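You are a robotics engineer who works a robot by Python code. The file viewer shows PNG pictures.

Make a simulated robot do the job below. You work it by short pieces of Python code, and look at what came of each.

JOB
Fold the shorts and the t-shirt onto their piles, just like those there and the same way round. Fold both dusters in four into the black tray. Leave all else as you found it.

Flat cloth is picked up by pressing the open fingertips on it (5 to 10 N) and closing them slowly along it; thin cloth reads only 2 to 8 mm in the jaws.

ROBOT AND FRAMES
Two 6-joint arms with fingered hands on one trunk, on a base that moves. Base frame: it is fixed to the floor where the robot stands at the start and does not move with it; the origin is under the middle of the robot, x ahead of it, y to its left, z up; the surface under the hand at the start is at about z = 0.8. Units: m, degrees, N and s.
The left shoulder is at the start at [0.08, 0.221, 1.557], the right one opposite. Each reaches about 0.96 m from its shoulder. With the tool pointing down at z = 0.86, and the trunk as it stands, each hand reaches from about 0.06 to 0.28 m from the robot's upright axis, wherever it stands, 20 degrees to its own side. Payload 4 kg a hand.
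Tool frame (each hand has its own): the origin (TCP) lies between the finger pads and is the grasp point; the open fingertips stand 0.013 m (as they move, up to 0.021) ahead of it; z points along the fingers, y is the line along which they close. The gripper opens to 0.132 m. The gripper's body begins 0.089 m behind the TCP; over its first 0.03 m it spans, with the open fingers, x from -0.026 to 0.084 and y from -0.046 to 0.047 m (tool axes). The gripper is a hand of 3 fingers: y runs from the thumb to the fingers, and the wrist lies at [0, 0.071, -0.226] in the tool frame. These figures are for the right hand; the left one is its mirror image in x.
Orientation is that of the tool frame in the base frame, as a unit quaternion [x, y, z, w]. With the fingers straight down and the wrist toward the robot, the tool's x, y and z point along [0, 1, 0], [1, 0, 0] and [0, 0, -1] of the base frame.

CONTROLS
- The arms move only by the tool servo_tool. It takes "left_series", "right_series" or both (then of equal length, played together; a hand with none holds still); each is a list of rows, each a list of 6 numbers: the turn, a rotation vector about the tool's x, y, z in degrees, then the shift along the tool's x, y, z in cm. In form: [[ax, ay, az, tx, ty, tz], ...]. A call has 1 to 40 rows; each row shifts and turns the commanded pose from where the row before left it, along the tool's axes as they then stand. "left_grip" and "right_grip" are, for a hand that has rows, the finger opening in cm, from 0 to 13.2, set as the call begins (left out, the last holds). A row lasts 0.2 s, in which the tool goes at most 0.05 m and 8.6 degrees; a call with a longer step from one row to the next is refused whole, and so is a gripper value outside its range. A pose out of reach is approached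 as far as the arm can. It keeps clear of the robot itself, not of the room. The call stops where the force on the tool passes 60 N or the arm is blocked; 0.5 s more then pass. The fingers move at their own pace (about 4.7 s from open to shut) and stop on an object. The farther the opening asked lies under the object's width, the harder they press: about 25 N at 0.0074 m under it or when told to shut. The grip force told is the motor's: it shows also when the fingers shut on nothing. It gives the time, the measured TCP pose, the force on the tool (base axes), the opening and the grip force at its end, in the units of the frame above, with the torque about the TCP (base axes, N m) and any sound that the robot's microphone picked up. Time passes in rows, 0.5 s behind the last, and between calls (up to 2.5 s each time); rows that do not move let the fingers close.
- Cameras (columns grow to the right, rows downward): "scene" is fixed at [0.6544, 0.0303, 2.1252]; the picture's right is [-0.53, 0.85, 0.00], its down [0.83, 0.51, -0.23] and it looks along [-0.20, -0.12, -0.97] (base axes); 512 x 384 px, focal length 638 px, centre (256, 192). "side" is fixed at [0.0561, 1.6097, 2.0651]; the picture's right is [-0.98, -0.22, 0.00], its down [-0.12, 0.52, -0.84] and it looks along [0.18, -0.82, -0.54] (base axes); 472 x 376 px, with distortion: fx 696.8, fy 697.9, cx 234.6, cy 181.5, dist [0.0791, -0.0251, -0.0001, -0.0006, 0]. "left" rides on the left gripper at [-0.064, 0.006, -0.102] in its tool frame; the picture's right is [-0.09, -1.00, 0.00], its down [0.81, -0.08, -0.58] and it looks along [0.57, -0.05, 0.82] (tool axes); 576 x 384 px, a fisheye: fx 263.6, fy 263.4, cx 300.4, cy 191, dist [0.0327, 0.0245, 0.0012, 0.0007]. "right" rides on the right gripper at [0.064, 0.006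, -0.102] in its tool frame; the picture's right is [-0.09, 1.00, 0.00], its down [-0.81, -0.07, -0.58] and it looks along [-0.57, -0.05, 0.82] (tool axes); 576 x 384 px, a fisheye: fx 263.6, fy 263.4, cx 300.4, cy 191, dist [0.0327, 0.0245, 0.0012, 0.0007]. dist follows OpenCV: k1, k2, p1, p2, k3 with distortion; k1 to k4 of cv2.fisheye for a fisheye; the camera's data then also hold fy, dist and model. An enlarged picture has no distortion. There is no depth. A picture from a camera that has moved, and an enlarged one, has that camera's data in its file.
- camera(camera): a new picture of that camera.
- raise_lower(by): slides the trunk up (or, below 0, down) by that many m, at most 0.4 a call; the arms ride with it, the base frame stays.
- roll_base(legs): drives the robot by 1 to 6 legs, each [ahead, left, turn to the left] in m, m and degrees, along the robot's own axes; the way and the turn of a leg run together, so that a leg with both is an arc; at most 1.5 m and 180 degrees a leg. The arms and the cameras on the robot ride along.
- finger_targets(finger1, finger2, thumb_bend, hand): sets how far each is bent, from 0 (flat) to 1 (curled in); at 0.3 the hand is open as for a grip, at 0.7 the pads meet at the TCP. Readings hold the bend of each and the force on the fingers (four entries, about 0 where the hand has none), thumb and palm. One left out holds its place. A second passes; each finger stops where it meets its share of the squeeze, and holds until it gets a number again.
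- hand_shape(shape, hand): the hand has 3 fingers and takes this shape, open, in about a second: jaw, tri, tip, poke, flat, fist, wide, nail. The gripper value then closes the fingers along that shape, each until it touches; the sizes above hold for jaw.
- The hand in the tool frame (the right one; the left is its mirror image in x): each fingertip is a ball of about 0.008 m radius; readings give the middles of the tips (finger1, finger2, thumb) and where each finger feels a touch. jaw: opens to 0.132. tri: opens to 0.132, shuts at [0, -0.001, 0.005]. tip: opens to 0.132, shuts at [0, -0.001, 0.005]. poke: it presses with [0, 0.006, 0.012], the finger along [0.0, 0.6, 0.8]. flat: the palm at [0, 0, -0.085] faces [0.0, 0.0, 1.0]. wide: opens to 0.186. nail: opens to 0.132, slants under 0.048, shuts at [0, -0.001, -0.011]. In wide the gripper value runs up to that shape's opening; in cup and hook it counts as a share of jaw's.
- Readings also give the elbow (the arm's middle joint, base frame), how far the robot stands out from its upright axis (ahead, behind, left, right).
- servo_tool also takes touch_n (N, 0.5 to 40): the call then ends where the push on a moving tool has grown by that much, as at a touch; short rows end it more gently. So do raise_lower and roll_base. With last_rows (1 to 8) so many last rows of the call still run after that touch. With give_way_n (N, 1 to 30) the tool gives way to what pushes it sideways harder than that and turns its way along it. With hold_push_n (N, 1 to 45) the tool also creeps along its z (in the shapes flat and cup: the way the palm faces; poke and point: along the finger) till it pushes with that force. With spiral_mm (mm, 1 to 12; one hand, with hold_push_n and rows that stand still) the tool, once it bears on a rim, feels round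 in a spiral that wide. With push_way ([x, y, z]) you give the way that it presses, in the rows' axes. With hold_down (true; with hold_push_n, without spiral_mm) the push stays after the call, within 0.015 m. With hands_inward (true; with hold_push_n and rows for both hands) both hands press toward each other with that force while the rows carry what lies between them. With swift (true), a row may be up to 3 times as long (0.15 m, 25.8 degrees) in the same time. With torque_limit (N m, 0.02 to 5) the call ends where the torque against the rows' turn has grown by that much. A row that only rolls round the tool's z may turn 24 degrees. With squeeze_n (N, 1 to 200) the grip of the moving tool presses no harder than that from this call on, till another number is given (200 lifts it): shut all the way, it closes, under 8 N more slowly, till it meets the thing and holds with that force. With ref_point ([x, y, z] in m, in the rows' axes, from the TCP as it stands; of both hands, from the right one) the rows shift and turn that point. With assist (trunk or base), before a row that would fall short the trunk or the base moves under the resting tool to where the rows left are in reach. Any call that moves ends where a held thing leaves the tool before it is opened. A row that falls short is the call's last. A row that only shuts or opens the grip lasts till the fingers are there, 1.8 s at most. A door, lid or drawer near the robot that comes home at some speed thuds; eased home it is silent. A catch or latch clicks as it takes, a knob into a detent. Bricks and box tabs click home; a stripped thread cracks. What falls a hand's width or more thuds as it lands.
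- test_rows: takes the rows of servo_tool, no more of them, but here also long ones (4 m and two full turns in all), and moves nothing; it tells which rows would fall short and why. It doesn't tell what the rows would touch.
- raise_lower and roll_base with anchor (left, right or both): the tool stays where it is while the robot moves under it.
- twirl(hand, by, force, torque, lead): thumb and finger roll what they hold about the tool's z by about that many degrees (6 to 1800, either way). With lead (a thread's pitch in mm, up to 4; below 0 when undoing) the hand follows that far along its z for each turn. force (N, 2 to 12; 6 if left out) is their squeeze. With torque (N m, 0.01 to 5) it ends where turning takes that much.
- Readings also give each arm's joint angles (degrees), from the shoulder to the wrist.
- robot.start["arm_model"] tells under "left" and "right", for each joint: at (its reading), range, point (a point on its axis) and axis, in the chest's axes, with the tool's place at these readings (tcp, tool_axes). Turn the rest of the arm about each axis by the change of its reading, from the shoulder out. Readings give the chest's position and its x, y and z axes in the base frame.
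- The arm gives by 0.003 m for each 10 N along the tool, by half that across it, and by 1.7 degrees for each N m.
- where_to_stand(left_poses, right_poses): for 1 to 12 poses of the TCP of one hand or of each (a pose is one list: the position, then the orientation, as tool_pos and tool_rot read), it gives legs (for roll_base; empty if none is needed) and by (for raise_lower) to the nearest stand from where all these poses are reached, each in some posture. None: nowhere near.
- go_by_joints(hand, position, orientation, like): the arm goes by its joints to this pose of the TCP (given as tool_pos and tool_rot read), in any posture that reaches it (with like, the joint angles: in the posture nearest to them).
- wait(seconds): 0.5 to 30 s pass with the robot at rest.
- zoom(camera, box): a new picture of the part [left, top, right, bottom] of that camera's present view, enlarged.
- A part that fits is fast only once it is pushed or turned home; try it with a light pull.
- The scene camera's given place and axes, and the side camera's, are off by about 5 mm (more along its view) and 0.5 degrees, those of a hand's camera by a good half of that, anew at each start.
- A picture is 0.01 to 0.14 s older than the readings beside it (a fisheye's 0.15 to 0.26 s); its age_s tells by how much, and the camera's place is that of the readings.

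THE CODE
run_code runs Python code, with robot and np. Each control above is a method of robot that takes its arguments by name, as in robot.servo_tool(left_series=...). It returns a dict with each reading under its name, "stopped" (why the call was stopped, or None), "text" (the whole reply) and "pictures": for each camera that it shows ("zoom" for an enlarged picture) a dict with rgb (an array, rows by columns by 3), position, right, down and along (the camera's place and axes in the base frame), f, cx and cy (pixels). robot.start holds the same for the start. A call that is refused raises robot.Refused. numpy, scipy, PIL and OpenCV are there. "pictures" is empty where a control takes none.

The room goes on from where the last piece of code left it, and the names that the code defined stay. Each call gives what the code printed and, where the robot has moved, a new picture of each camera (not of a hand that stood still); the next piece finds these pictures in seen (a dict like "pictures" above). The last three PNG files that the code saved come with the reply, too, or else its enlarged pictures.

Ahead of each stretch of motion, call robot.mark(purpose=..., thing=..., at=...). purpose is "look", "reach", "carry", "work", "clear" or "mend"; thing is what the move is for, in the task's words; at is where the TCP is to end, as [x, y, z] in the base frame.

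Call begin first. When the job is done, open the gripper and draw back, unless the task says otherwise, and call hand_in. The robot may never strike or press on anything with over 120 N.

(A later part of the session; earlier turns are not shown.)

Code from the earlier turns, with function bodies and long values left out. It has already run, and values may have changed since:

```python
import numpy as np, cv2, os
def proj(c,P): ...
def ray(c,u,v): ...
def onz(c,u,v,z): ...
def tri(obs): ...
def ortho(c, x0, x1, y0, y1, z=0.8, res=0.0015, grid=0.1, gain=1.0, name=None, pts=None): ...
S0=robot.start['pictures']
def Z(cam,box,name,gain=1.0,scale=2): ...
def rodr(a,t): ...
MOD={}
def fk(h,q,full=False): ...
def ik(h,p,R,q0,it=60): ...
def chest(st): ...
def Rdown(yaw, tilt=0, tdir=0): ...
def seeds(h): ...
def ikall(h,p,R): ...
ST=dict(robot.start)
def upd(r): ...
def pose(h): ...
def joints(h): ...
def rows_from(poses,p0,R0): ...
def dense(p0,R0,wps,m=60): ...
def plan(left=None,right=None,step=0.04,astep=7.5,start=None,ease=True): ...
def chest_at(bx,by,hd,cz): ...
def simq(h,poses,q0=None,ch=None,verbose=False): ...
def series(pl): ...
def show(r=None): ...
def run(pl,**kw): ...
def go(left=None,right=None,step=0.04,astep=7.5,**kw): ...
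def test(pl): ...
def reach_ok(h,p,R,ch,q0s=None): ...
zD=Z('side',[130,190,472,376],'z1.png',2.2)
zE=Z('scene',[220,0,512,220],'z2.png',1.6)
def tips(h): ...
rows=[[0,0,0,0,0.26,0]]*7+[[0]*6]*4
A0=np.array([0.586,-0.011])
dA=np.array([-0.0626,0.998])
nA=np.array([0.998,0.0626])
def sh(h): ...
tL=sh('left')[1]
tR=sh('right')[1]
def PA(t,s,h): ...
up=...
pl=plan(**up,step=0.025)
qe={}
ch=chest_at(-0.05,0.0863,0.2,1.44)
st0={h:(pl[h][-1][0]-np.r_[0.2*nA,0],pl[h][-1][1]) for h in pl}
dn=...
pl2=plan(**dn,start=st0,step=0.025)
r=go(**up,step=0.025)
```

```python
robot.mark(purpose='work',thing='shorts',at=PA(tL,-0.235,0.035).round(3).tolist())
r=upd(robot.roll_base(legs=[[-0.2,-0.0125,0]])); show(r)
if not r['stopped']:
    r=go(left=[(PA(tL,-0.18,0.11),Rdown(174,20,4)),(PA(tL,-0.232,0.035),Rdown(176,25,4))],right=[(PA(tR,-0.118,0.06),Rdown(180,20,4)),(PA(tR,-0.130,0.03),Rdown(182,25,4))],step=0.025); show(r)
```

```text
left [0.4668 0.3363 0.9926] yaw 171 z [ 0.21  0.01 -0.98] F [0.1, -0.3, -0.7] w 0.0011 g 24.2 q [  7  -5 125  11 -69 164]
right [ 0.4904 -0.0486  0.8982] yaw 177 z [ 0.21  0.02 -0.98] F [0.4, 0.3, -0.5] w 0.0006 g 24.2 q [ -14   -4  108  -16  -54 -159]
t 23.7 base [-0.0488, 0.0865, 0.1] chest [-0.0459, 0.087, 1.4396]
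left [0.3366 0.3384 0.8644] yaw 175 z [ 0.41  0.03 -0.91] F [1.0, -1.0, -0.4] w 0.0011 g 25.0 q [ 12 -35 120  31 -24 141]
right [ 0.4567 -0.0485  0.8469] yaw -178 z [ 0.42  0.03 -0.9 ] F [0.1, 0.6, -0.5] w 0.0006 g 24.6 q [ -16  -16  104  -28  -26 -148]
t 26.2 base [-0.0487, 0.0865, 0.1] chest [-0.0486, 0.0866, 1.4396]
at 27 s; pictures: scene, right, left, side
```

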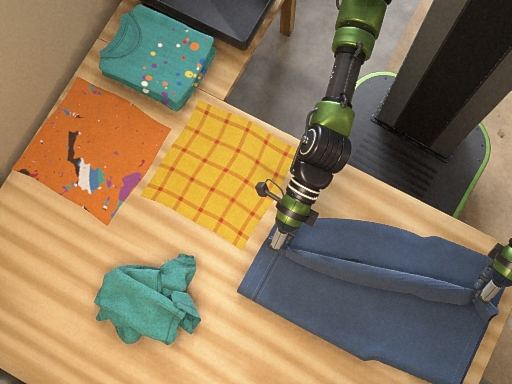

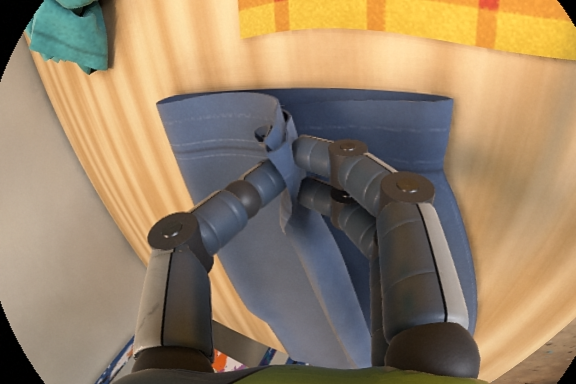

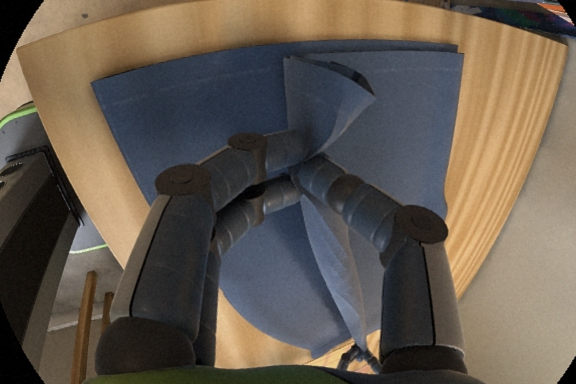

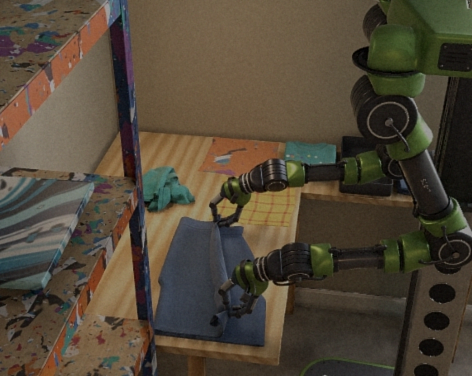

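```python
S3=dict(seen); print(r['text'][:100]); 
ortho(S3['scene'],0.2,0.7,-0.15,0.5,name='o1.png',res=0.0007,grid=0.05,z=0.805)
a=Z('side',[140,180,290,360],'z1.png',1.9)
ortho(S3['left'],0.2,0.65,0.15,0.47,name='o2.png',res=0.0006,grid=0.05,z=0.805,gain=1.4,pts=tips('left'))
```

```text
time_s: 26.2
left_tool_pos: [0.3366, 0.3384, 0.8644]
left_tool_rot: [-0.664, 0.717, -0.132, 0.163]
l
at 27 s; pictures: o1.png, z1.png, o2.png
```

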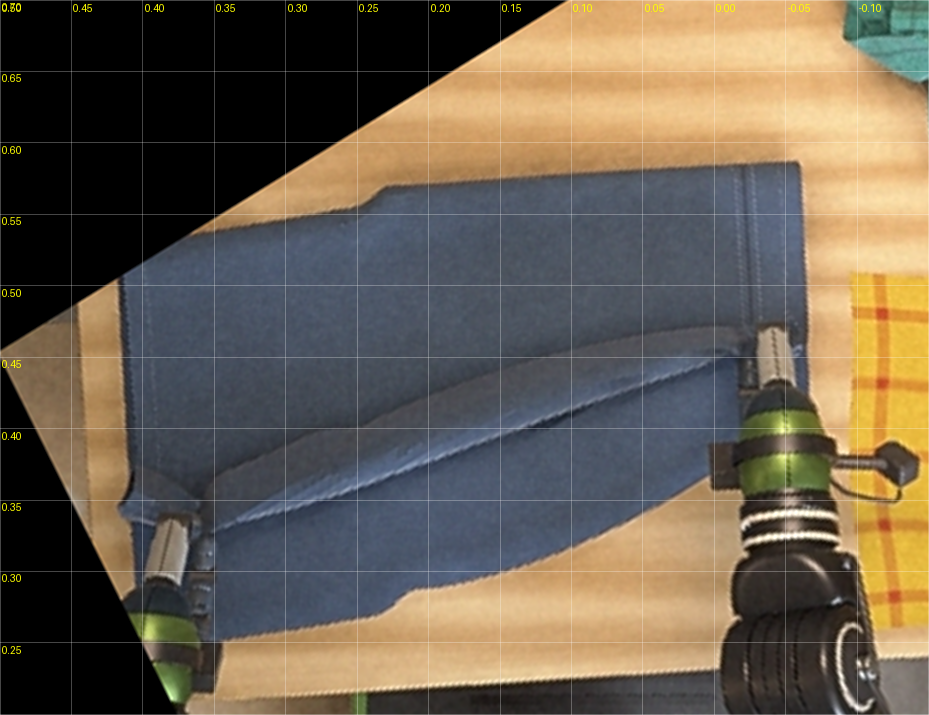

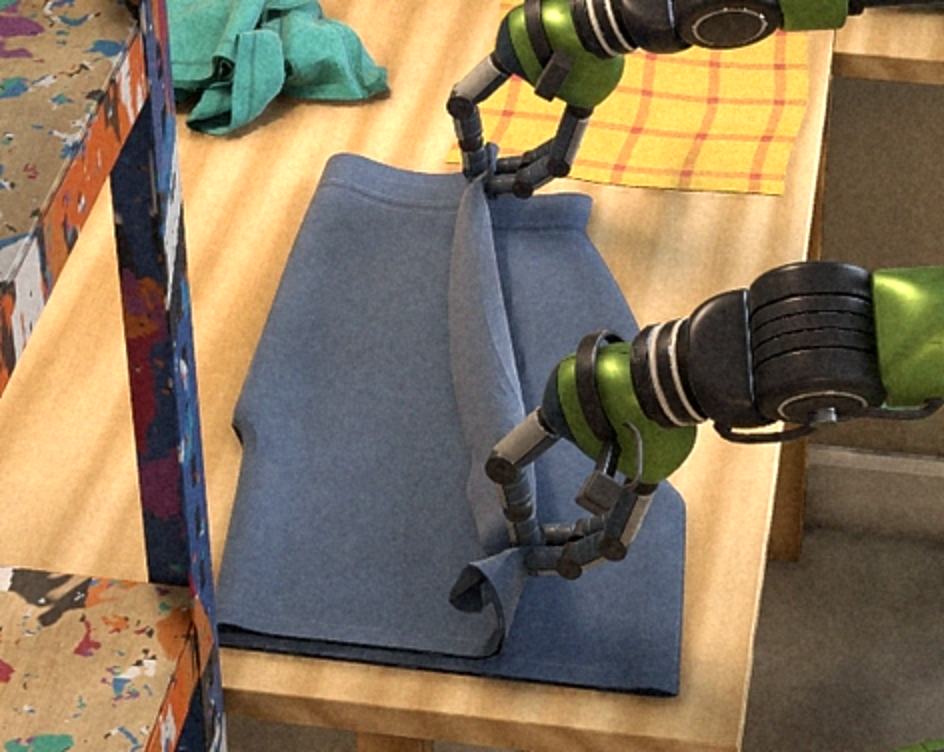

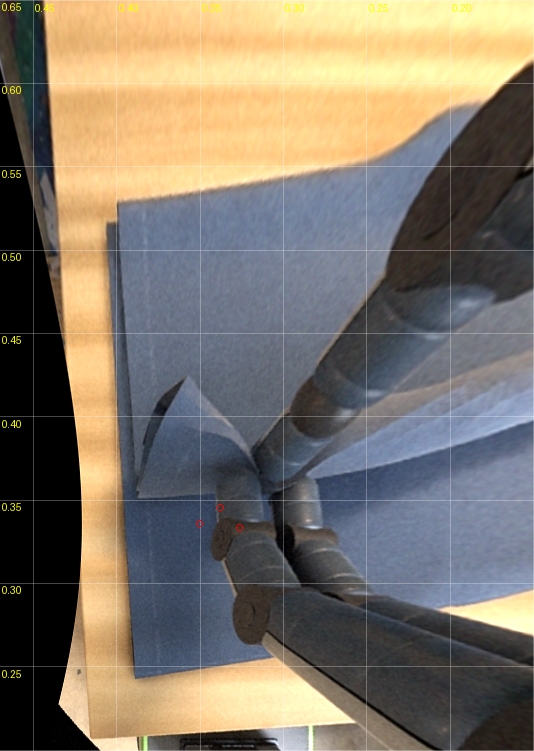

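```python
robot.mark(purpose='work',thing='shorts',at=[0.30,0.336,0.83])
r=go(left=[((0.320,0.337,0.84),Rdown(175,24,4))],right=[((0.449,-0.049,0.838),Rdown(181,25,4))],step=0.012); show(r)
pl=plan(left=[((0.300,0.336,0.831),Rdown(175,0,4))],right=[((0.428,-0.050,0.831),Rdown(181,0,4))],step=0.006,astep=3.2)
print(len(pl['left']))
r=run(pl,left_grip=7,right_grip=7); show(r)
a=Z('side',[140,180,290,360],'z1.png',1.9)
```

```text
left [0.3361 0.3384 0.8632] yaw 175 z [ 0.41  0.03 -0.91] F [0.8, -0.9, -0.5] w 0.0011 g 24.6 q [ 12 -35 120  32 -24 141]
right [ 0.4564 -0.0488  0.8455] yaw -178 z [ 0.42  0.04 -0.91] F [0.3, 0.7, -0.6] w 0.0006 g 24.8 q [ -16  -16  104  -28  -26 -148]
t 27.1 base [-0.0487, 0.0865, 0.1] chest [-0.0485, 0.0867, 1.4396]
10
left [0.2998 0.3366 0.8308] yaw 175 z [-0.  0. -1.] F [0.7, 0.1, 0.1] w 0.0706 g 0.0 q [ 10 -28 119  12 -52 161]
right [ 0.428  -0.0501  0.8302] yaw -179 z [ 0.   -0.01 -1.  ] F [0.1, 0.3, 0.2] w 0.07 g 0.1 q [ -15   -7  102  -11  -57 -163]
t 29.8 base [-0.0487, 0.0865, 0.1] chest [-0.0478, 0.0869, 1.4396]
at 30 s; pictures: scene, right, left, side, z1.png
```

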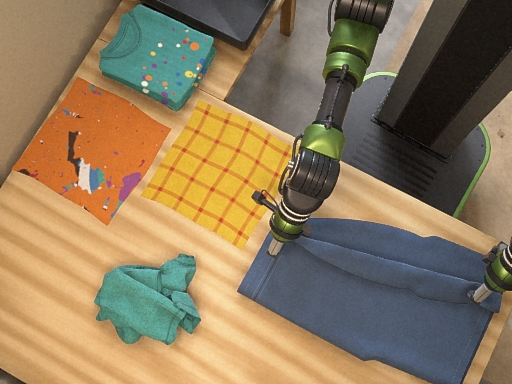

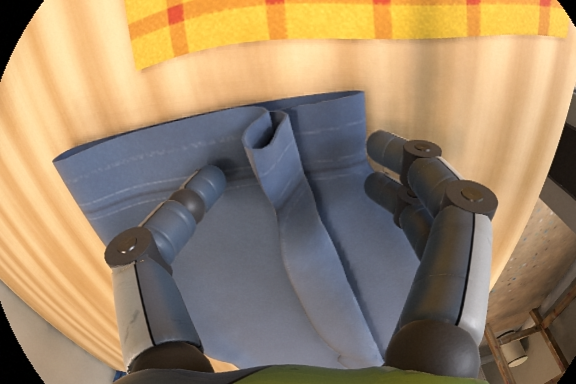

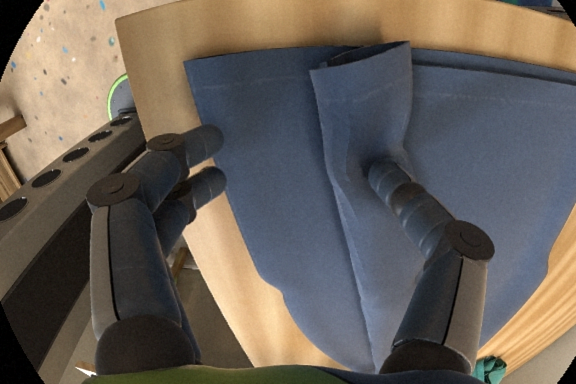

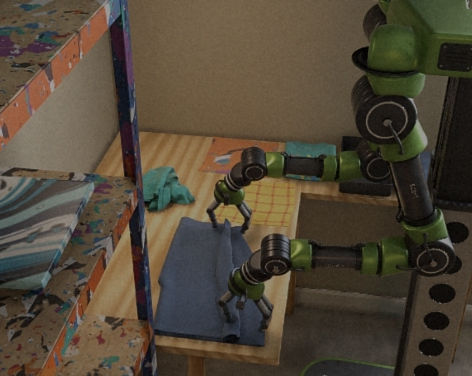

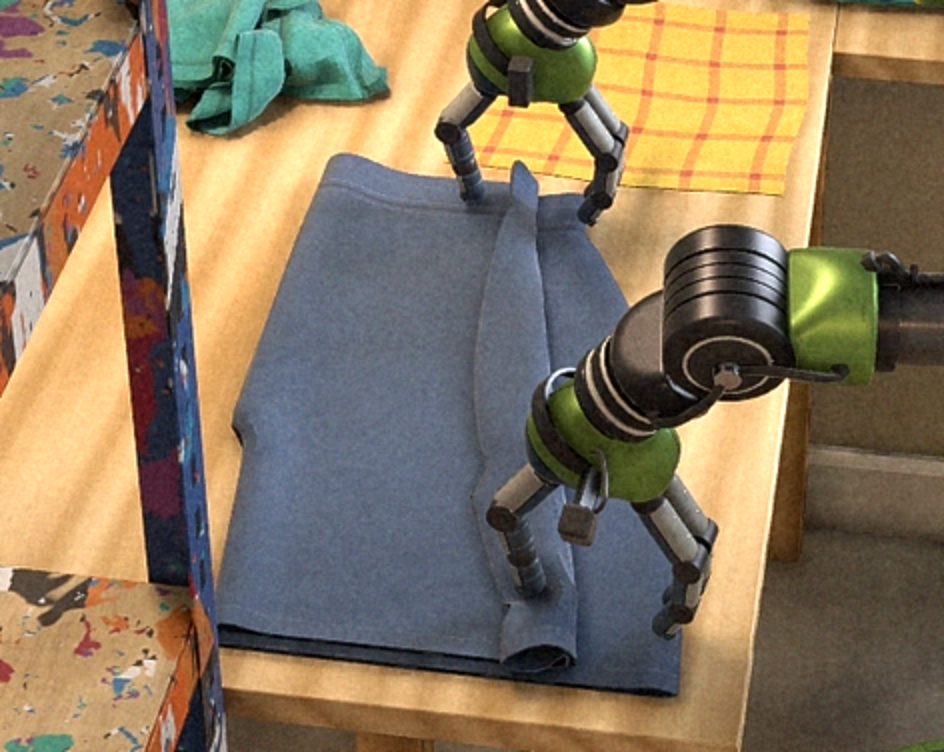

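```python
KEYS=set(robot.start.keys())
def msg(r):
    out=[l for l in r['text'].split('\n') if l.split(':')[0] not in KEYS and 'mean force' not in l and not l.startswith('at ')]
    if out: print('MSG:',' | '.join(out)[:700])
def run(pl,**kw):
    S=series(pl); n=len(next(iter(S.values())))
    for i in range(0,n,40):
        r=upd(robot.servo_tool(**{k:v[i:i+40] for k,v in S.items()},**kw)); msg(r)
        if r['stopped']: break
    return r
pl=plan(left=[((0.26,0.334,0.829),Rdown(175)),((0.212,0.331,0.829),Rdown(175))],right=[((0.388,-0.050,0.829),Rdown(181)),((0.345,-0.052,0.829),Rdown(181))],step=0.012)
t=robot.test_rows(**series(pl)); print(t['text'][:200])
if t['text'].startswith('every'):
    robot.mark(purpose='work',thing='shorts',at=[0.212,0.331,0.829])
    r=run(pl); show(r)
a=Z('side',[140,180,290,360],'z1.png',1.9)
```

```text
left hand would fall short: row 5, 6, 7, 8, 9 (row 5: the arm would meet the robot's body; short by 0.008 m and 0.0 degrees; the last pose is in reach with the trunk moved by 0.15 m; with assist the r
at 30 s; pictures: scene, side, z1.png
```

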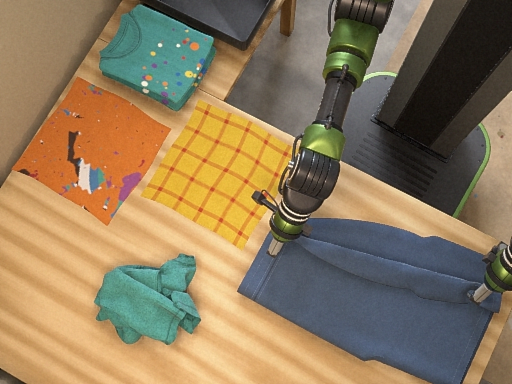

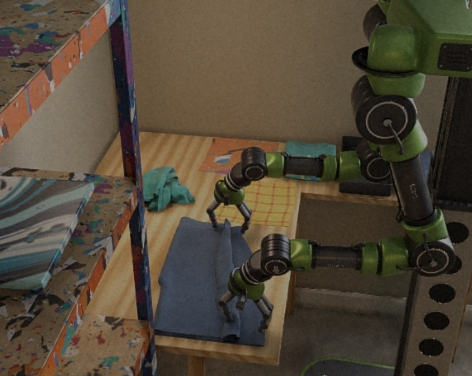

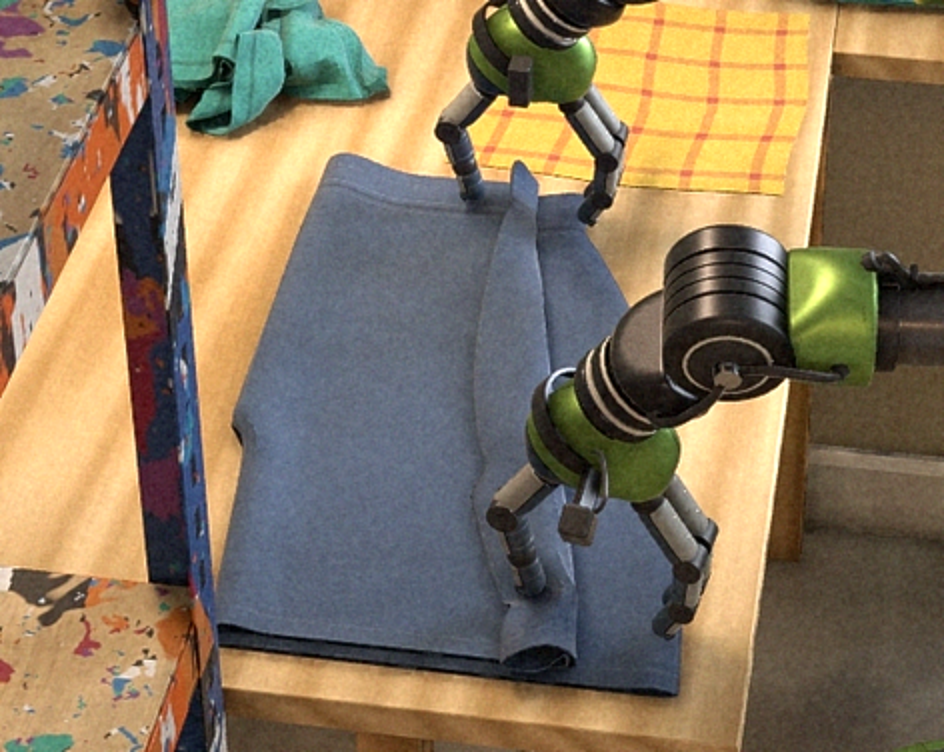

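```python
def from_tip(tip,R,off): return (np.array(tip,float)-R@np.array(off),R)
thL=np.array(ST['left_fingertips'][2]); thR=np.array(ST['right_fingertips'][2])
a0=tips('left')[2]; b0=tips('right')[2]; print(a0,b0)
L=[from_tip((a0[0]-0.088*s,a0[1]-0.005*s,a0[2]-0.002*min(1,3*s)),Rdown(174,-18*s,4),thL) for s in (0.33,0.66,1)]
Rr=[from_tip((b0[0]-0.082*s,b0[1]-0.002*s,b0[2]-0.001*min(1,3*s)),Rdown(180,-8*s,4),thR) for s in (0.33,0.66,1)]
pl=plan(left=L,right=Rr,step=0.012)
t=robot.test_rows(**series(pl)); print(t['text'][:200])
if t['text'].startswith('every'):
    robot.mark(purpose='work',thing='shorts',at=L[-1][0].round(3).tolist())
    r=run(pl); show(r)
a=Z('side',[140,180,290,360],'z1.png',1.9)
```

```text
[0.34384685 0.33301086 0.82593035] [ 0.47170197 -0.05004736  0.82650197]
every row is in reach
left fingertips at the last pose, as now bent (base frame): [[0.175, 0.349, 0.849], [0.173, 0.325, 0.851], [0.256, 0.328, 0.824]]
right fingertips at the last pose, as now bent (
MSG: left joints allow a turn about the tool's z of: [0.0, 0.0] | right joints allow a turn about the tool's z of: [90.0, 0.0]
left [0.2158 0.3326 0.8422] yaw 174 z [-0.3  -0.03 -0.95] F [0.1, 0.1, 0.0] w 0.0706 g 0.1 q [ 12 -30 123  10 -73 162]
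right [ 0.3471 -0.0519  0.8357] yaw -180 z [-0.13 -0.   -0.99] F [0.5, 0.2, 0.3] w 0.07 g 0.0 q [ -17  -14  111  -10  -66 -162]
t 32.0 base [-0.0487, 0.0865, 0.1] chest [-0.0487, 0.0867, 1.4396]
at 32 s; pictures: scene, right, left, side, z1.png
```

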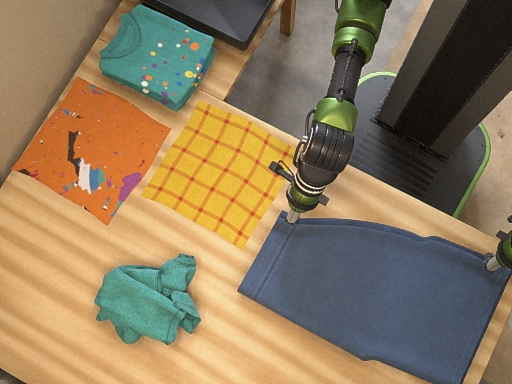

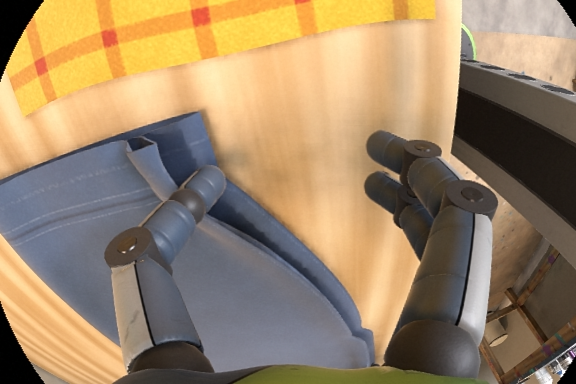

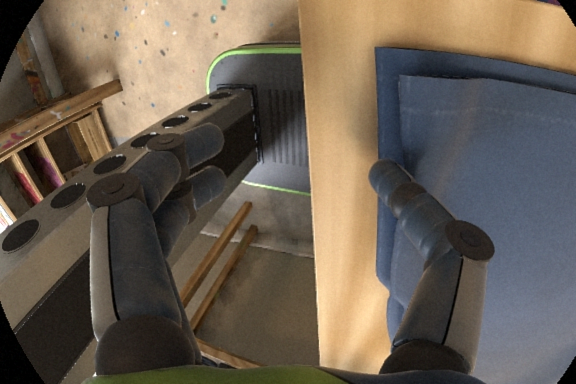

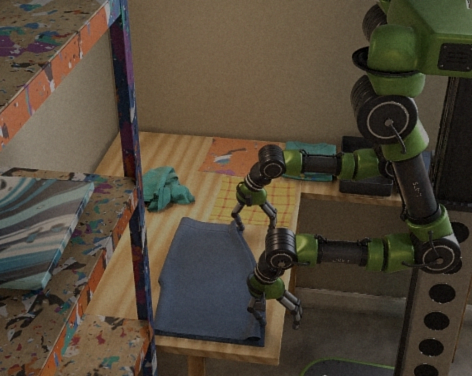

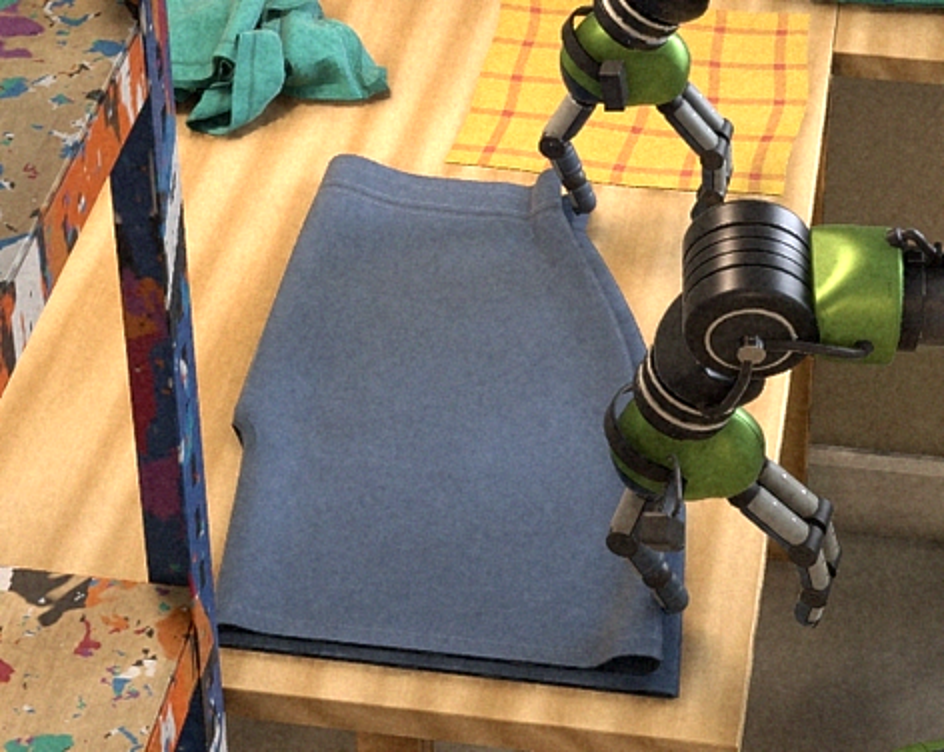

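```python
S4=dict(seen)
a=Z('right',[70,70,290,290],'z1.png',1.3,1.5)
b=Z('side',[205,205,265,255],'z2.png',2.0)
c=Z('scene',[230,180,390,300],'z3.png',1.3)
```

```text
at 32 s; pictures: z1.png, z2.png, z3.png
```

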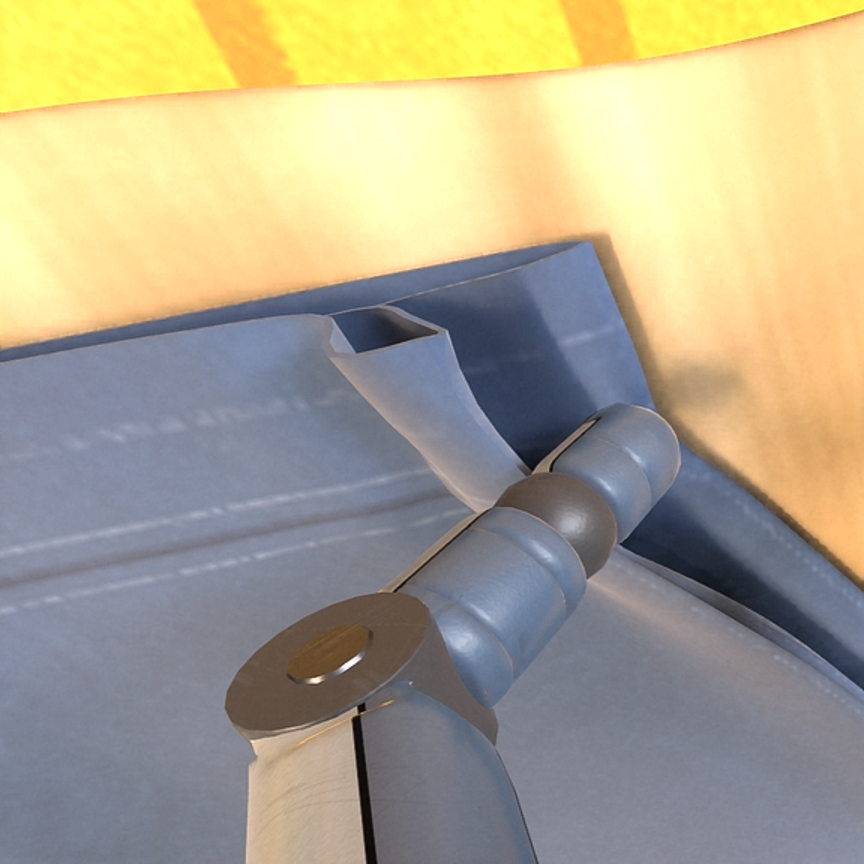

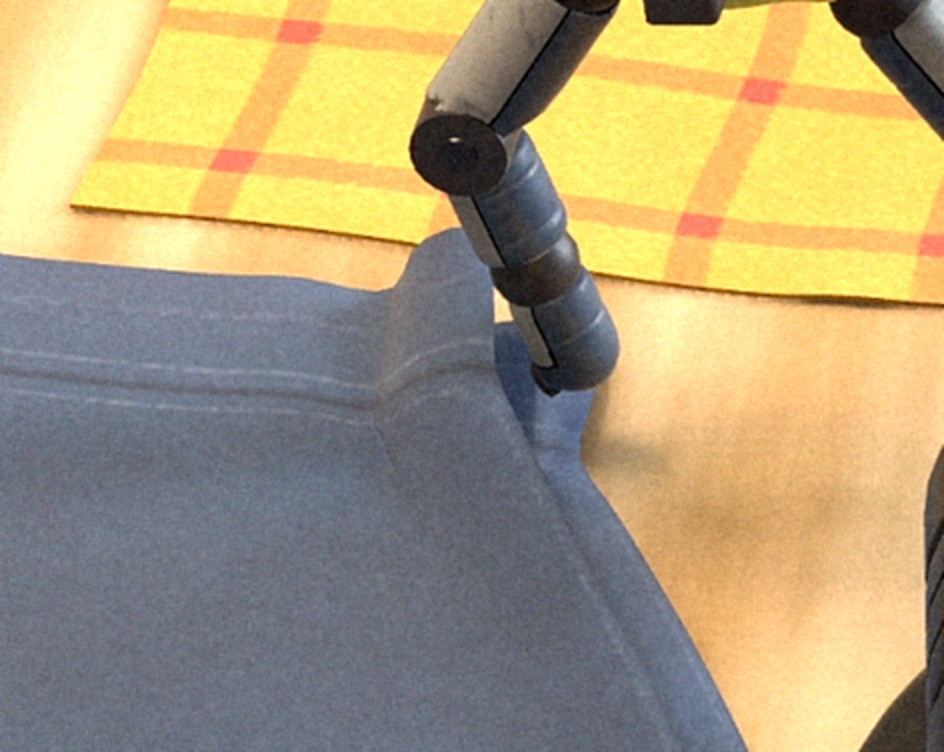

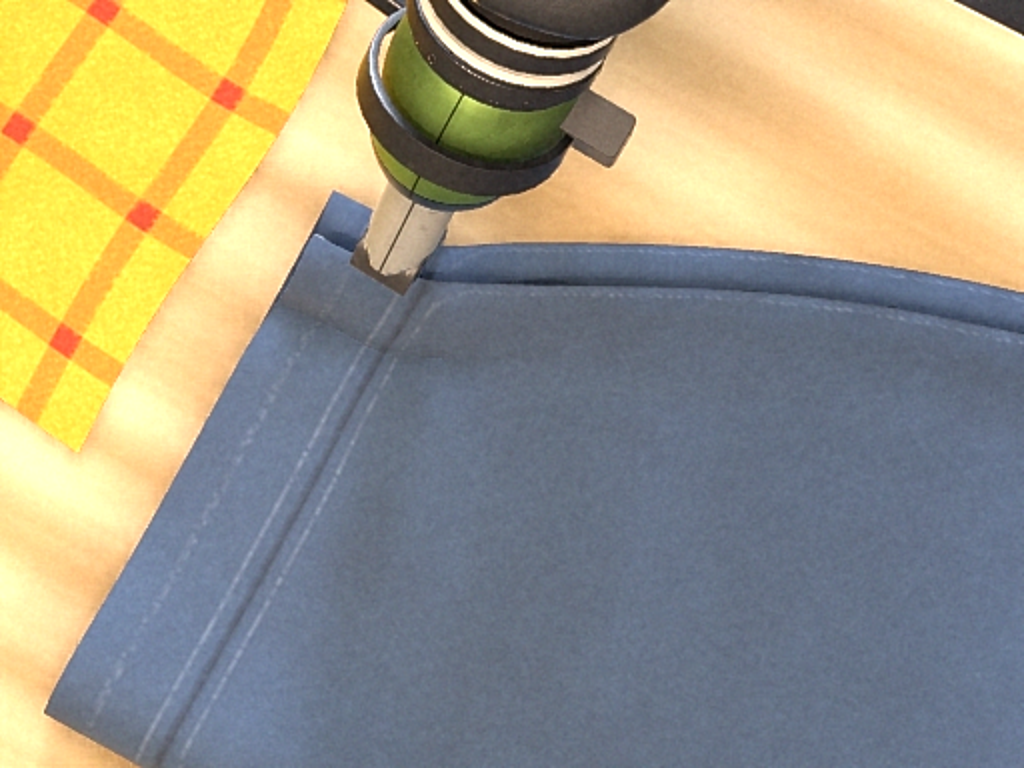

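```python
ortho(S4['left'],-1.6,0.6,-1.0,1.3,name='o1.png',res=0.003,grid=0.2,z=0.0,gain=1.4)
ortho(S0['left'],-1.6,0.6,-1.0,1.6,name='o2.png',res=0.003,grid=0.2,z=0.0,gain=1.4)
a=Z('left',[0,0,320,384],'z1.png',1.4,1.5)
print('side legs',[onz(zD,u/2,v/2,0).round(3) for u,v in ((876,708),(858,622),(441,578))])
print('scene leg',onz(zE,235/2,122/2,0).round(3))
```

```text
side legs [array([-0.336, -0.462,  0.   ]), array([-0.316, -0.632,  0.   ]), array([ 0.306, -0.59 ,  0.   ])]
scene leg [-0.33 -0.45  0.  ]
at 32 s; pictures: o1.png, o2.png, z1.png
```

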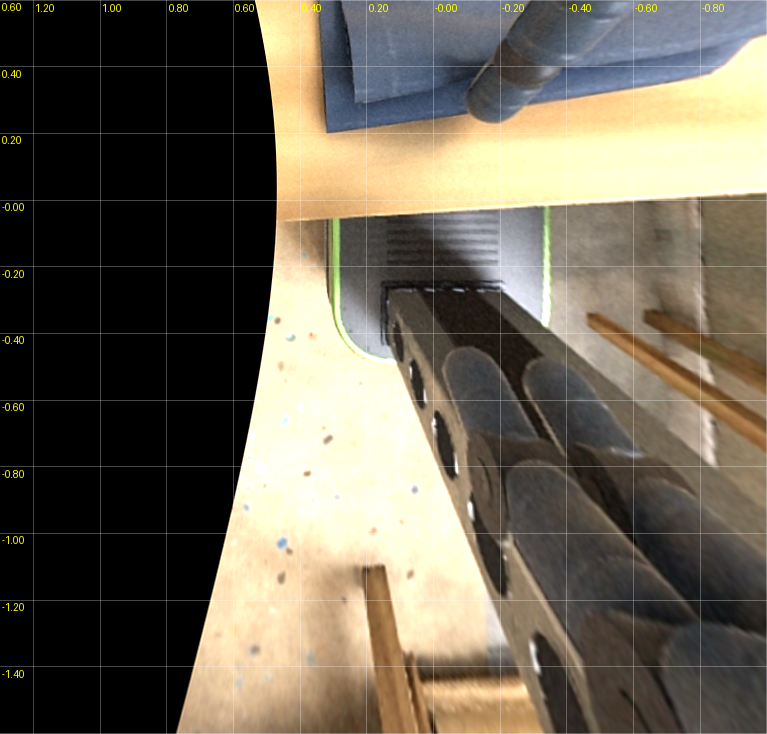

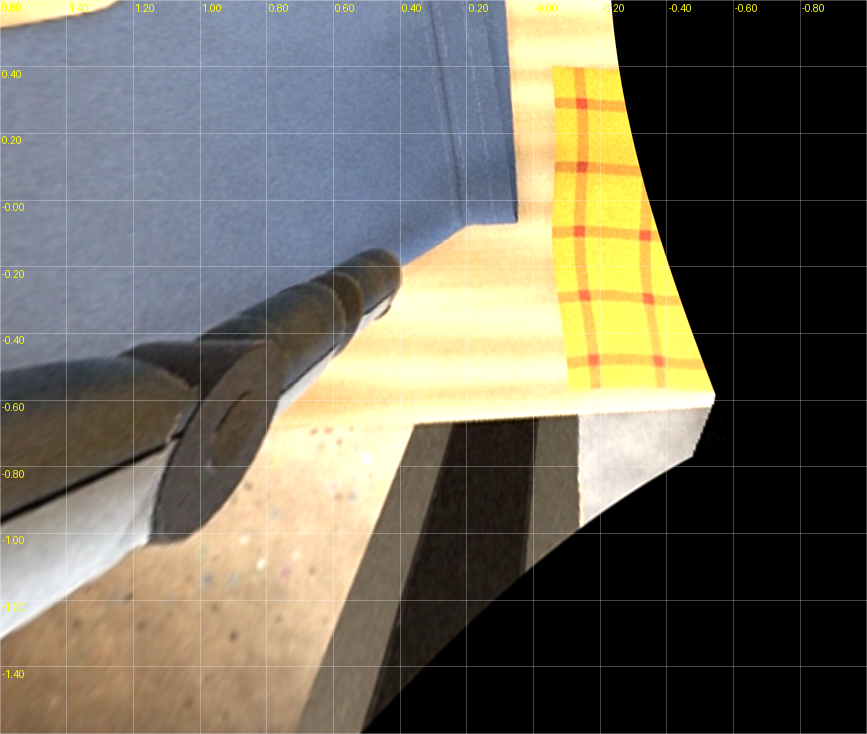

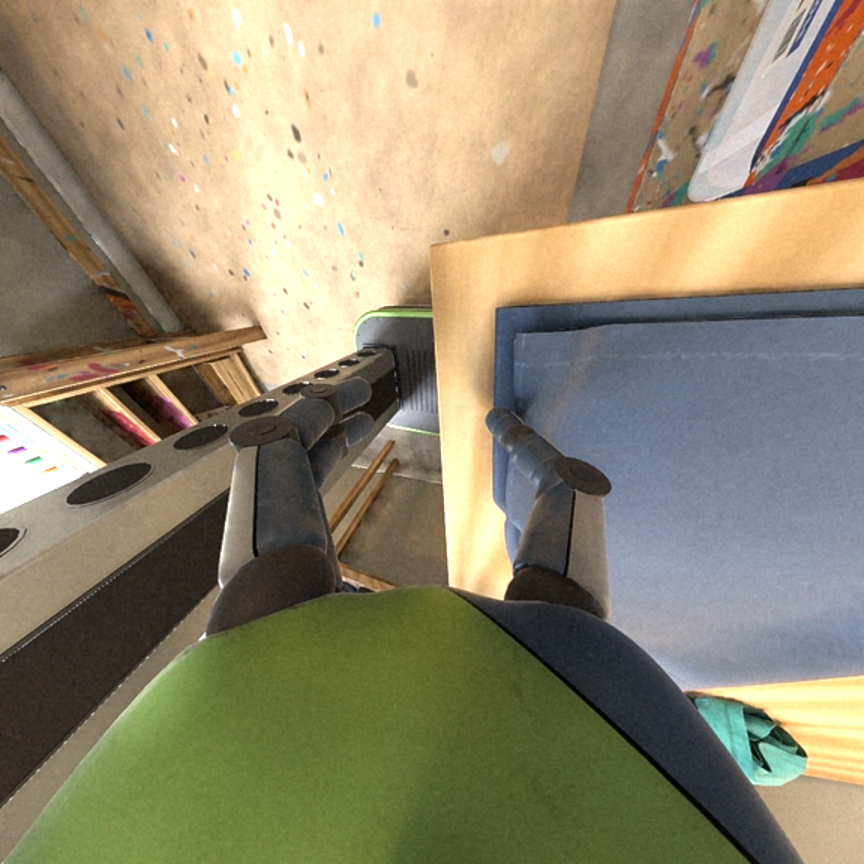

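```python
def segd(a,b,c,d):
    t=np.linspace(0,1,9)[:,None]; P=a+(b-a)*t; Q=c+(d-c)*t
    return np.linalg.norm(P[:,None]-Q[None],axis=2).min()
def armarm(WL,pL,WR,pR):
    def segs(W,p): return [(W[1],W[2]),(W[2],W[4]),(W[4],W[5]),(W[5],W[5]+(p-W[5])*0.5)]
    return min(segd(a,b,c,d) for a,b in segs(WL,pL) for c,d in segs(WR,pR))
SEED={('left',1):[0,10,90,30,-70,120],('left',-1):[0,10,90,-30,-70,-120],('right',1):[0,10,90,-30,-70,-120],('right',-1):[0,10,90,30,-70,120]}
def evalpath(paths,base,br=(1,1),verbose=False,q0=None):
    ch=chest_at(*base); res={}; out={}
    for h,b in zip(('left','right'),br):
        if h not in paths: continue
        Q,E,W=simq(h,paths[h],SEED[h,b] if q0 is None else q0[h],ch); res[h]=W
        rng=MOD[h]['rng'].copy(); rng[1,0]=-30
        mar=np.minimum(Q-rng[:,0],rng[:,1]-Q).min(0)
        out[h]=(E.max(),mar.min(),int(mar.argmin())+1,np.abs(Q[:,4]).min(),Q)
        if verbose: print(h); print(np.c_[Q.round(),E.round(3),W[:,2].round(2),W[:,4].round(2)])
    aa=min(armarm(res['left'][i],paths['left'][i][0],res['right'][i],paths['right'][i][0]) for i in range(len(res['left']))) if len(res)==2 else 9
    return out,aa
def score(paths,base,br=(1,1)):
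    o,aa=evalpath(paths,base,br)
    if max(v[0] for v in o.values())>2e-3: return -99,aa
    return min(min(v[1] for v in o.values()),(aa-0.13)*300,min(v[3] for v in o.values())-10),aa
np.set_printoptions(suppress=True,linewidth=160)
gL=PA(0.207,-0.035,0); gR=PA(0.207,-0.245,0); print(gL,gR)
pick={h:[(g+[0,0,dz],Rdown(93.6,t,-86.4)) for dz,t in ((0,0),(0.1,8),(0.2,18),(0.31,28))] for h,g in (('left',gL),('right',gR))}
R=[]
for bx in (-0.15,-0.08,0):
  for by in (0.15,0.3,0.45):
    for hd in (-15,-30,-45):
      for cz in (1.5,1.58):
        R.append((score(pick,(bx,by,hd,cz)),bx,by,hd,cz))
for x in sorted(R,reverse=True)[:8]: print(x)
place={h:[(np.array([x,y,z]),Rdown(93,t,-87)) for y,z,t in ((-0.36,1.13,28),(-0.59,1.10,28),(-0.48,0.98,25),(-0.36,0.86,20))] for h,x in (('left',-0.085),('right',-0.295))}
R=[]
for bx in (-0.6,-0.52,-0.44):
  for by in (0.0,0.06,0.12,0.18):
    for hd in (-35,-50,-65):
      for cz in (1.5,1.58):
        R.append((score(place,(bx,by,hd,cz)),bx,by,hd,cz))
for x in sorted(R,reverse=True)[:8]: print(x)
```

```text
[0.5381118 0.193395  0.816    ] [0.3285318 0.180249  0.816    ]
((np.float64(2.0129734131441146), np.float64(0.13670991137714705)), 0, 0.45, -45, 1.5)
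((np.float64(0.0), np.float64(0.14375133395369383)), 0, 0.45, -30, 1.5)
((np.float64(-0.895080915557972), np.float64(0.1270163969481401)), 0, 0.45, -45, 1.58)
((np.float64(-1.4248696562499745), np.float64(0.12525043447916676)), -0.08, 0.45, -30, 1.5)
((np.float64(-3.4950718628464843), np.float64(0.11834976045717839)), -0.08, 0.45, -45, 1.5)
((-99, np.float64(0.1885711165030019)), -0.15, 0.45, -45, 1.58)
((-99, np.float64(0.1570476326516769)), -0.08, 0.15, -15, 1.58)
((-99, np.float64(0.1554511220900362)), -0.15, 0.3, -15, 1.58)
((np.float64(16.746051378530524), np.float64(0.18659620251827388)), -0.52, 0.12, -65, 1.5)
((np.float64(16.298644787281034), np.float64(0.190186481188148)), -0.52, 0.12, -50, 1.5)
((np.float64(16.28153271293487), np.float64(0.1842717757097829)), -0.52, 0.06, -50, 1.5)
((np.float64(14.923215137732605), np.float64(0.18222748787540058)), -0.52, 0.06, -50, 1.58)
((np.float64(14.737309338325417), np.float64(0.19224394585695734)), -0.52, 0.18, -65, 1.5)
((np.float64(14.725685390277786), np.float64(0.18017678242564264)), -0.6, 0.18, -65, 1.5)
((np.float64(14.605997609696308), np.float64(0.1786866586989877)), -0.52, 0.06, -65, 1.5)
((np.float64(13.687680601597304), np.float64(0.18467110680430596)), -0.52, 0.12, -65, 1.58)
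at 32 s; pictures: none, as the robot has not moved
```

```python
for base in ((0,0.45,-45,1.5),(-0.02,0.48,-48,1.5),(-0.03,0.5,-50,1.48)):
    pick={'left':[(gL+[dx,dy,dz],Rdown(93.6,t,-70)) for dx,dy,dz,t in ((0,0,0,0),(0,0,0.1,8),(0,0,0.2,18),(0,0,0.31,28))],
          'right':[(gR+[dx,dy,dz],Rdown(98,t,-70)) for dx,dy,dz,t in ((0,0,0,0),(0,0,0.1,8),(0,0,0.2,18),(0,0,0.31,28))]}
    o,aa=evalpath(pick,base,verbose=True); print(base,aa)
```

```text
left
[[  3.     9.    71.    34.   -55.   122.     0.     0.29   0.48   1.13   0.53   0.26   1.04]
 [  5.     3.    94.    35.   -64.   126.     0.     0.26   0.51   1.13   0.52   0.29   1.13]
 [  8.     0.   111.    40.   -69.   128.     0.     0.24   0.53   1.12   0.51   0.33   1.21]
 [ 11.     1.   124.    45.   -74.   133.     0.     0.25   0.52   1.12   0.5    0.36   1.29]]
right
[[ -47.      7.     74.    -41.    -79.    -89.      0.     -0.01    0.24    1.13    0.32    0.25    1.04]
 [ -51.      4.     92.    -48.    -92.    -95.      0.     -0.03    0.24    1.13    0.31    0.28    1.13]
 [ -56.      5.    105.    -59.   -100.   -103.      0.     -0.03    0.25    1.13    0.3     0.31    1.21]
 [ -60.      9.    115.    -73.   -105.   -115.      0.     -0.01    0.26    1.13    0.29    0.34    1.29]]
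(0, 0.45, -45, 1.5) 0.1461759823975333
left
[[  6.    14.    66.    34.   -53.   121.     0.     0.29   0.48   1.14   0.53   0.26   1.04]
 [  8.     7.    89.    35.   -63.   126.     0.     0.26   0.52   1.13   0.52   0.29   1.13]
 [ 10.     4.   107.    40.   -68.   129.     0.     0.25   0.53   1.13   0.51   0.33   1.21]
 [ 13.     5.   120.    44.   -73.   133.     0.     0.25   0.53   1.13   0.5    0.36   1.29]]
right
[[ -45.     13.     67.    -41.    -75.    -91.      0.     -0.01    0.27    1.14    0.32    0.25    1.04]
 [ -49.      9.     87.    -47.    -87.    -98.      0.     -0.04    0.27    1.13    0.31    0.28    1.13]
 [ -53.      8.    101.    -58.    -96.   -105.      0.     -0.04    0.28    1.13    0.3     0.31    1.21]
 [ -57.     12.    111.    -70.   -100.   -115.      0.     -0.02    0.29    1.14    0.29    0.34    1.29]]
(-0.02, 0.48, -48, 1.5) 0.14816077815596812
left
[[  7.    15.    67.    33.   -56.   124.     0.     0.29   0.49   1.13   0.53   0.26   1.04]
 [  9.     9.    90.    34.   -65.   128.     0.     0.26   0.52   1.11   0.52   0.29   1.13]
 [ 12.     6.   107.    39.   -70.   131.     0.     0.25   0.53   1.11   0.51   0.33   1.21]
 [ 14.     8.   120.    43.   -74.   136.     0.     0.26   0.53   1.11   0.5    0.36   1.29]]
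right
[[ -44.     15.     67.    -40.    -75.    -95.      0.     -0.01    0.28    1.13    0.32    0.25    1.04]
 [ -48.     12.     87.    -47.    -87.   -102.      0.     -0.04    0.29    1.12    0.31    0.28    1.13]
 [ -52.     11.    100.    -57.    -94.   -108.      0.     -0.04    0.3     1.12    0.3     0.31    1.21]
 [ -56.     15.    110.    -68.    -98.   -119.      0.     -0.01    0.31    1.13    0.29    0.34    1.29]]
(-0.03, 0.5, -50, 1.48) 0.1523791669210212
at 32 s; pictures: none, as the robot has not moved
```

```python
def leg_to(x,y,hd,frm=None):
    bx,by,bh=frm if frm is not None else ST['robot x, y, heading']; t=np.radians(bh); d=np.array([x-bx,y-by])
    b=np.array([np.cos(t)*d[0]+np.sin(t)*d[1],-np.sin(t)*d[0]+np.cos(t)*d[1]]); th=np.radians(hd-bh)
    V=np.eye(2) if abs(th)<1e-4 else np.array([[np.sin(th),-(1-np.cos(th))],[1-np.cos(th),np.sin(th)]])/th
    a=np.linalg.solve(V,b); return [float(a[0]),float(a[1]),float(hd-bh)]
def drive(x,y,hd,**kw):
    r=upd(robot.roll_base(legs=[leg_to(x,y,hd)],**kw)); msg(r); return r
def trunk(z,**kw):
    r=upd(robot.raise_lower(by=float(z-ST['chest position'][2]),**kw)); msg(r); return r
def tgo(left=None,right=None,step=0.04,astep=7.5,**kw):
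    pl=plan(left,right,step,astep)
    t=robot.test_rows(**{k:v[:40] for k,v in series(pl).items()})
    if not t['text'].startswith('every'): print(t['text'][:700]); raise RuntimeError('rows fall short')
    return run(pl,**kw)
robot.mark(purpose='reach',thing='shorts',at=[0.538,0.193,0.87])
r=trunk(1.50)
r=drive(-0.02,0.46,-47); show(r)
if not r['stopped'] and np.hypot(ST['robot x, y, heading'][0]+0.02,ST['robot x, y, heading'][1]-0.46)<0.03:
    r=tgo(left=[((0.47,0.29,0.89),Rdown(108)),(gL+[0,0,0.05],Rdown(93.6))],right=[((0.26,0.125,0.89),Rdown(114)),(gR+[0,0,0.05],Rdown(95))],left_grip=6,right_grip=6); show(r)
```

```text
left [0.3407 0.4385 0.9024] yaw 127 z [-0.23  0.21 -0.95] F [-0.3, 0.6, -0.2] w 0.0706 g 0.1 q [ 12 -30 123  10 -73 162]
right [0.1504 0.0798 0.8952] yaw 133 z [-0.1   0.1  -0.99] F [0.0, 0.1, 0.3] w 0.07 g 0.0 q [ -17  -14  111  -10  -66 -162]
t 36.6 base [-0.0192, 0.465, -46.7] chest [-0.0198, 0.4614, 1.4996]
MSG: left joints allow a turn about the tool's z of: [130.0, -30.0] | right joints allow a turn about the tool's z of: [60.0, -70.0]
left [0.5394 0.196  0.8653] yaw 94 z [-0.   -0.01 -1.  ] F [-0.2, 0.2, 0.2] w 0.0596 g 0.0 q [  6  10  79  32 -62 126]
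right [0.33   0.1823 0.866 ] yaw 95 z [-0. -0. -1.] F [0.3, -0.3, 0.1] w 0.0596 g 0.2 q [-47  11  78 -40 -86 -93]
t 39.4 base [-0.019, 0.4655, -46.7] chest [-0.0158, 0.4637, 1.4996]
at 39 s; pictures: scene, right, left, side
```

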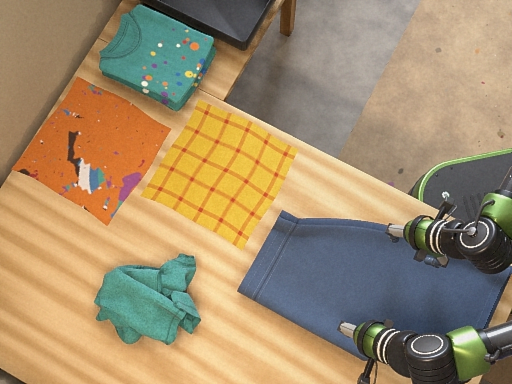

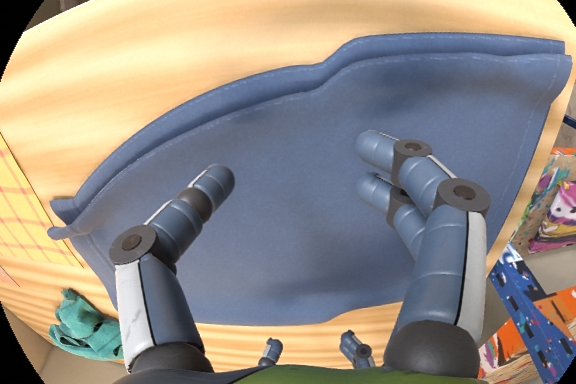

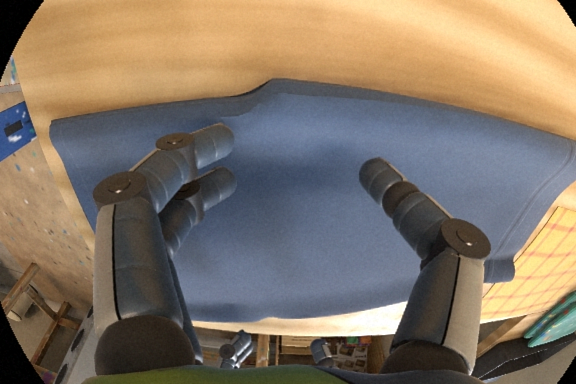

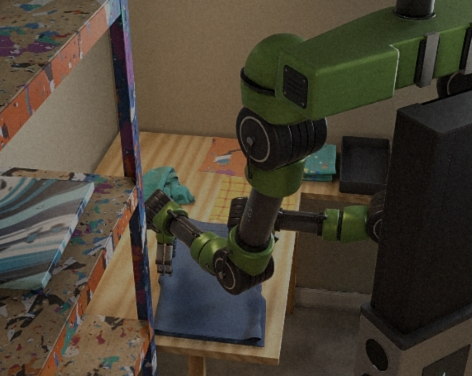

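```python
S5=dict(seen)
ortho(S5['left'],0.44,0.62,0.08,0.32,name='o1.png',res=0.0004,grid=0.02,z=0.808,gain=1.2,pts=tips('left'))
ortho(S5['right'],0.24,0.42,0.06,0.30,name='o2.png',res=0.0004,grid=0.02,z=0.808,pts=tips('right'))
```

```text
at 39 s; pictures: o1.png, o2.png
```

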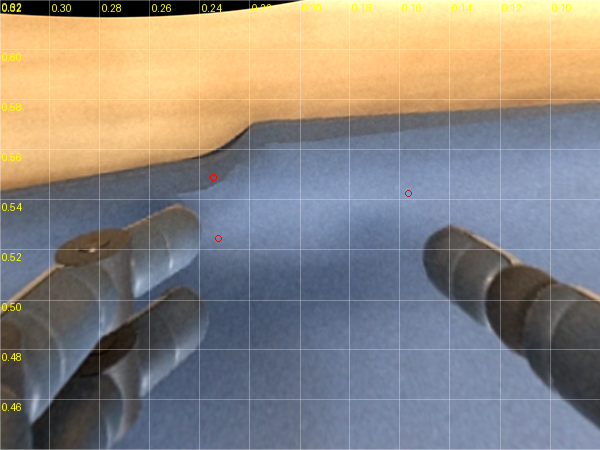

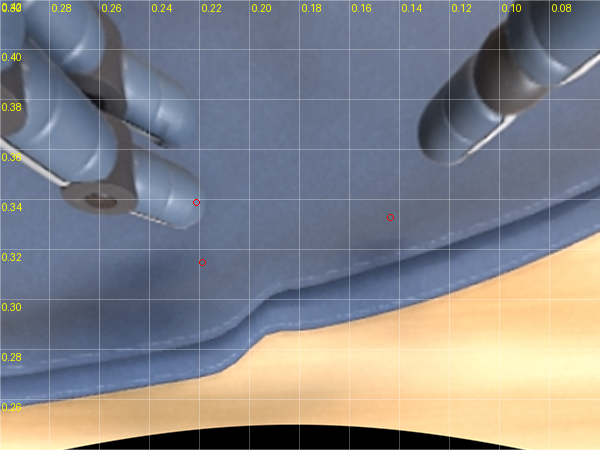

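```python
def press(hands,n=7,rows=8):
    dn=[[0,0,0,0,0,0.3]]*rows
    r=upd(robot.servo_tool(**{h+'_series':dn for h in hands},touch_n=3))
    r=upd(robot.servo_tool(**{h+'_series':[[0]*6]*5 for h in hands},hold_push_n=n)); return r
def pinch(hands,n=7,shift=0.0,**kw):
    # shift: +1 keeps the two fingers in place, -1 the thumb, 0 closes to the middle
    w=max(ST[h+'_gripper_width'] for h in hands)*100; k=int(round(w/0.57)); A={}
    for h in hands:
        s=shift[h] if isinstance(shift,dict) else shift
        A[h+'_series']=[[0,0,0,0,s*0.46*ST[h+'_gripper_width']*100/k,0]]*k+[[0]*6]*4; A[h+'_grip']=0
    r=upd(robot.servo_tool(**A,hold_push_n=n,**kw)); return r
B=('left','right')
robot.mark(purpose='reach',thing='shorts',at=[0.533,0.193,0.82])
r=go(left=[((0.533,0.193,0.831),Rdown(93.6))],right=[((0.330,0.180,0.831),Rdown(95))],step=0.025)
r=press(B,9); show(r)
robot.mark(purpose='work',thing='shorts',at=[0.533,0.193,0.82])
r=pinch(B,9); show(r); print(ST['left_fingertips'],ST['right_fingertips'])
a=Z('left',[190,30,410,250],'z1.png',1.3,1.3); b=Z('right',[190,30,410,250],'z2.png',1.2,1.3)
```

```text
MSG: left joints allow a turn about the tool's z of: [220.0, -30.0] | right joints allow a turn about the tool's z of: [280.0, -70.0]
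left [0.5323 0.1914 0.8181] yaw 94 z [ 0.    0.01 -1.  ] F [0.7, 2.1, 10.0] w 0.0596 g 0.1 q [  5  12  68  33 -54 122]
right [0.3301 0.1791 0.8176] yaw 95 z [ 0.01  0.   -1.  ] F [-1.3, 0.6, 9.7] w 0.0599 g 0.0 q [-46  12  67 -41 -78 -87]
t 44.5 base [-0.0216, 0.4612, -47.2] chest [-0.0184, 0.4655, 1.4998]
left [0.5326 0.1904 0.817 ] yaw 94 z [ 0.  0. -1.] F [0.9, 0.5, 8.5] w 0.0104 g 24.9 q [  5  12  68  33 -54 122]
right [0.3309 0.179  0.8176] yaw 95 z [ 0.01  0.   -1.  ] F [0.7, -1.3, 9.2] w 0.0078 g 25.2 q [-46  12  67 -41 -78 -87]
t 51.6 base [-0.0216, 0.4611, -47.2] chest [-0.0177, 0.4648, 1.4997]
[[-0.0121, 0.0024, 0.0045], [0.0118, 0.0029, 0.0038], [-0.0005, -0.0196, 0.0028]] [[0.0122, 0.0064, 0.005], [-0.0123, 0.0069, 0.0056], [-0.0009, -0.0161, 0.0033]]
at 52 s; pictures: scene, right, left, side, z1.png, z2.png
```

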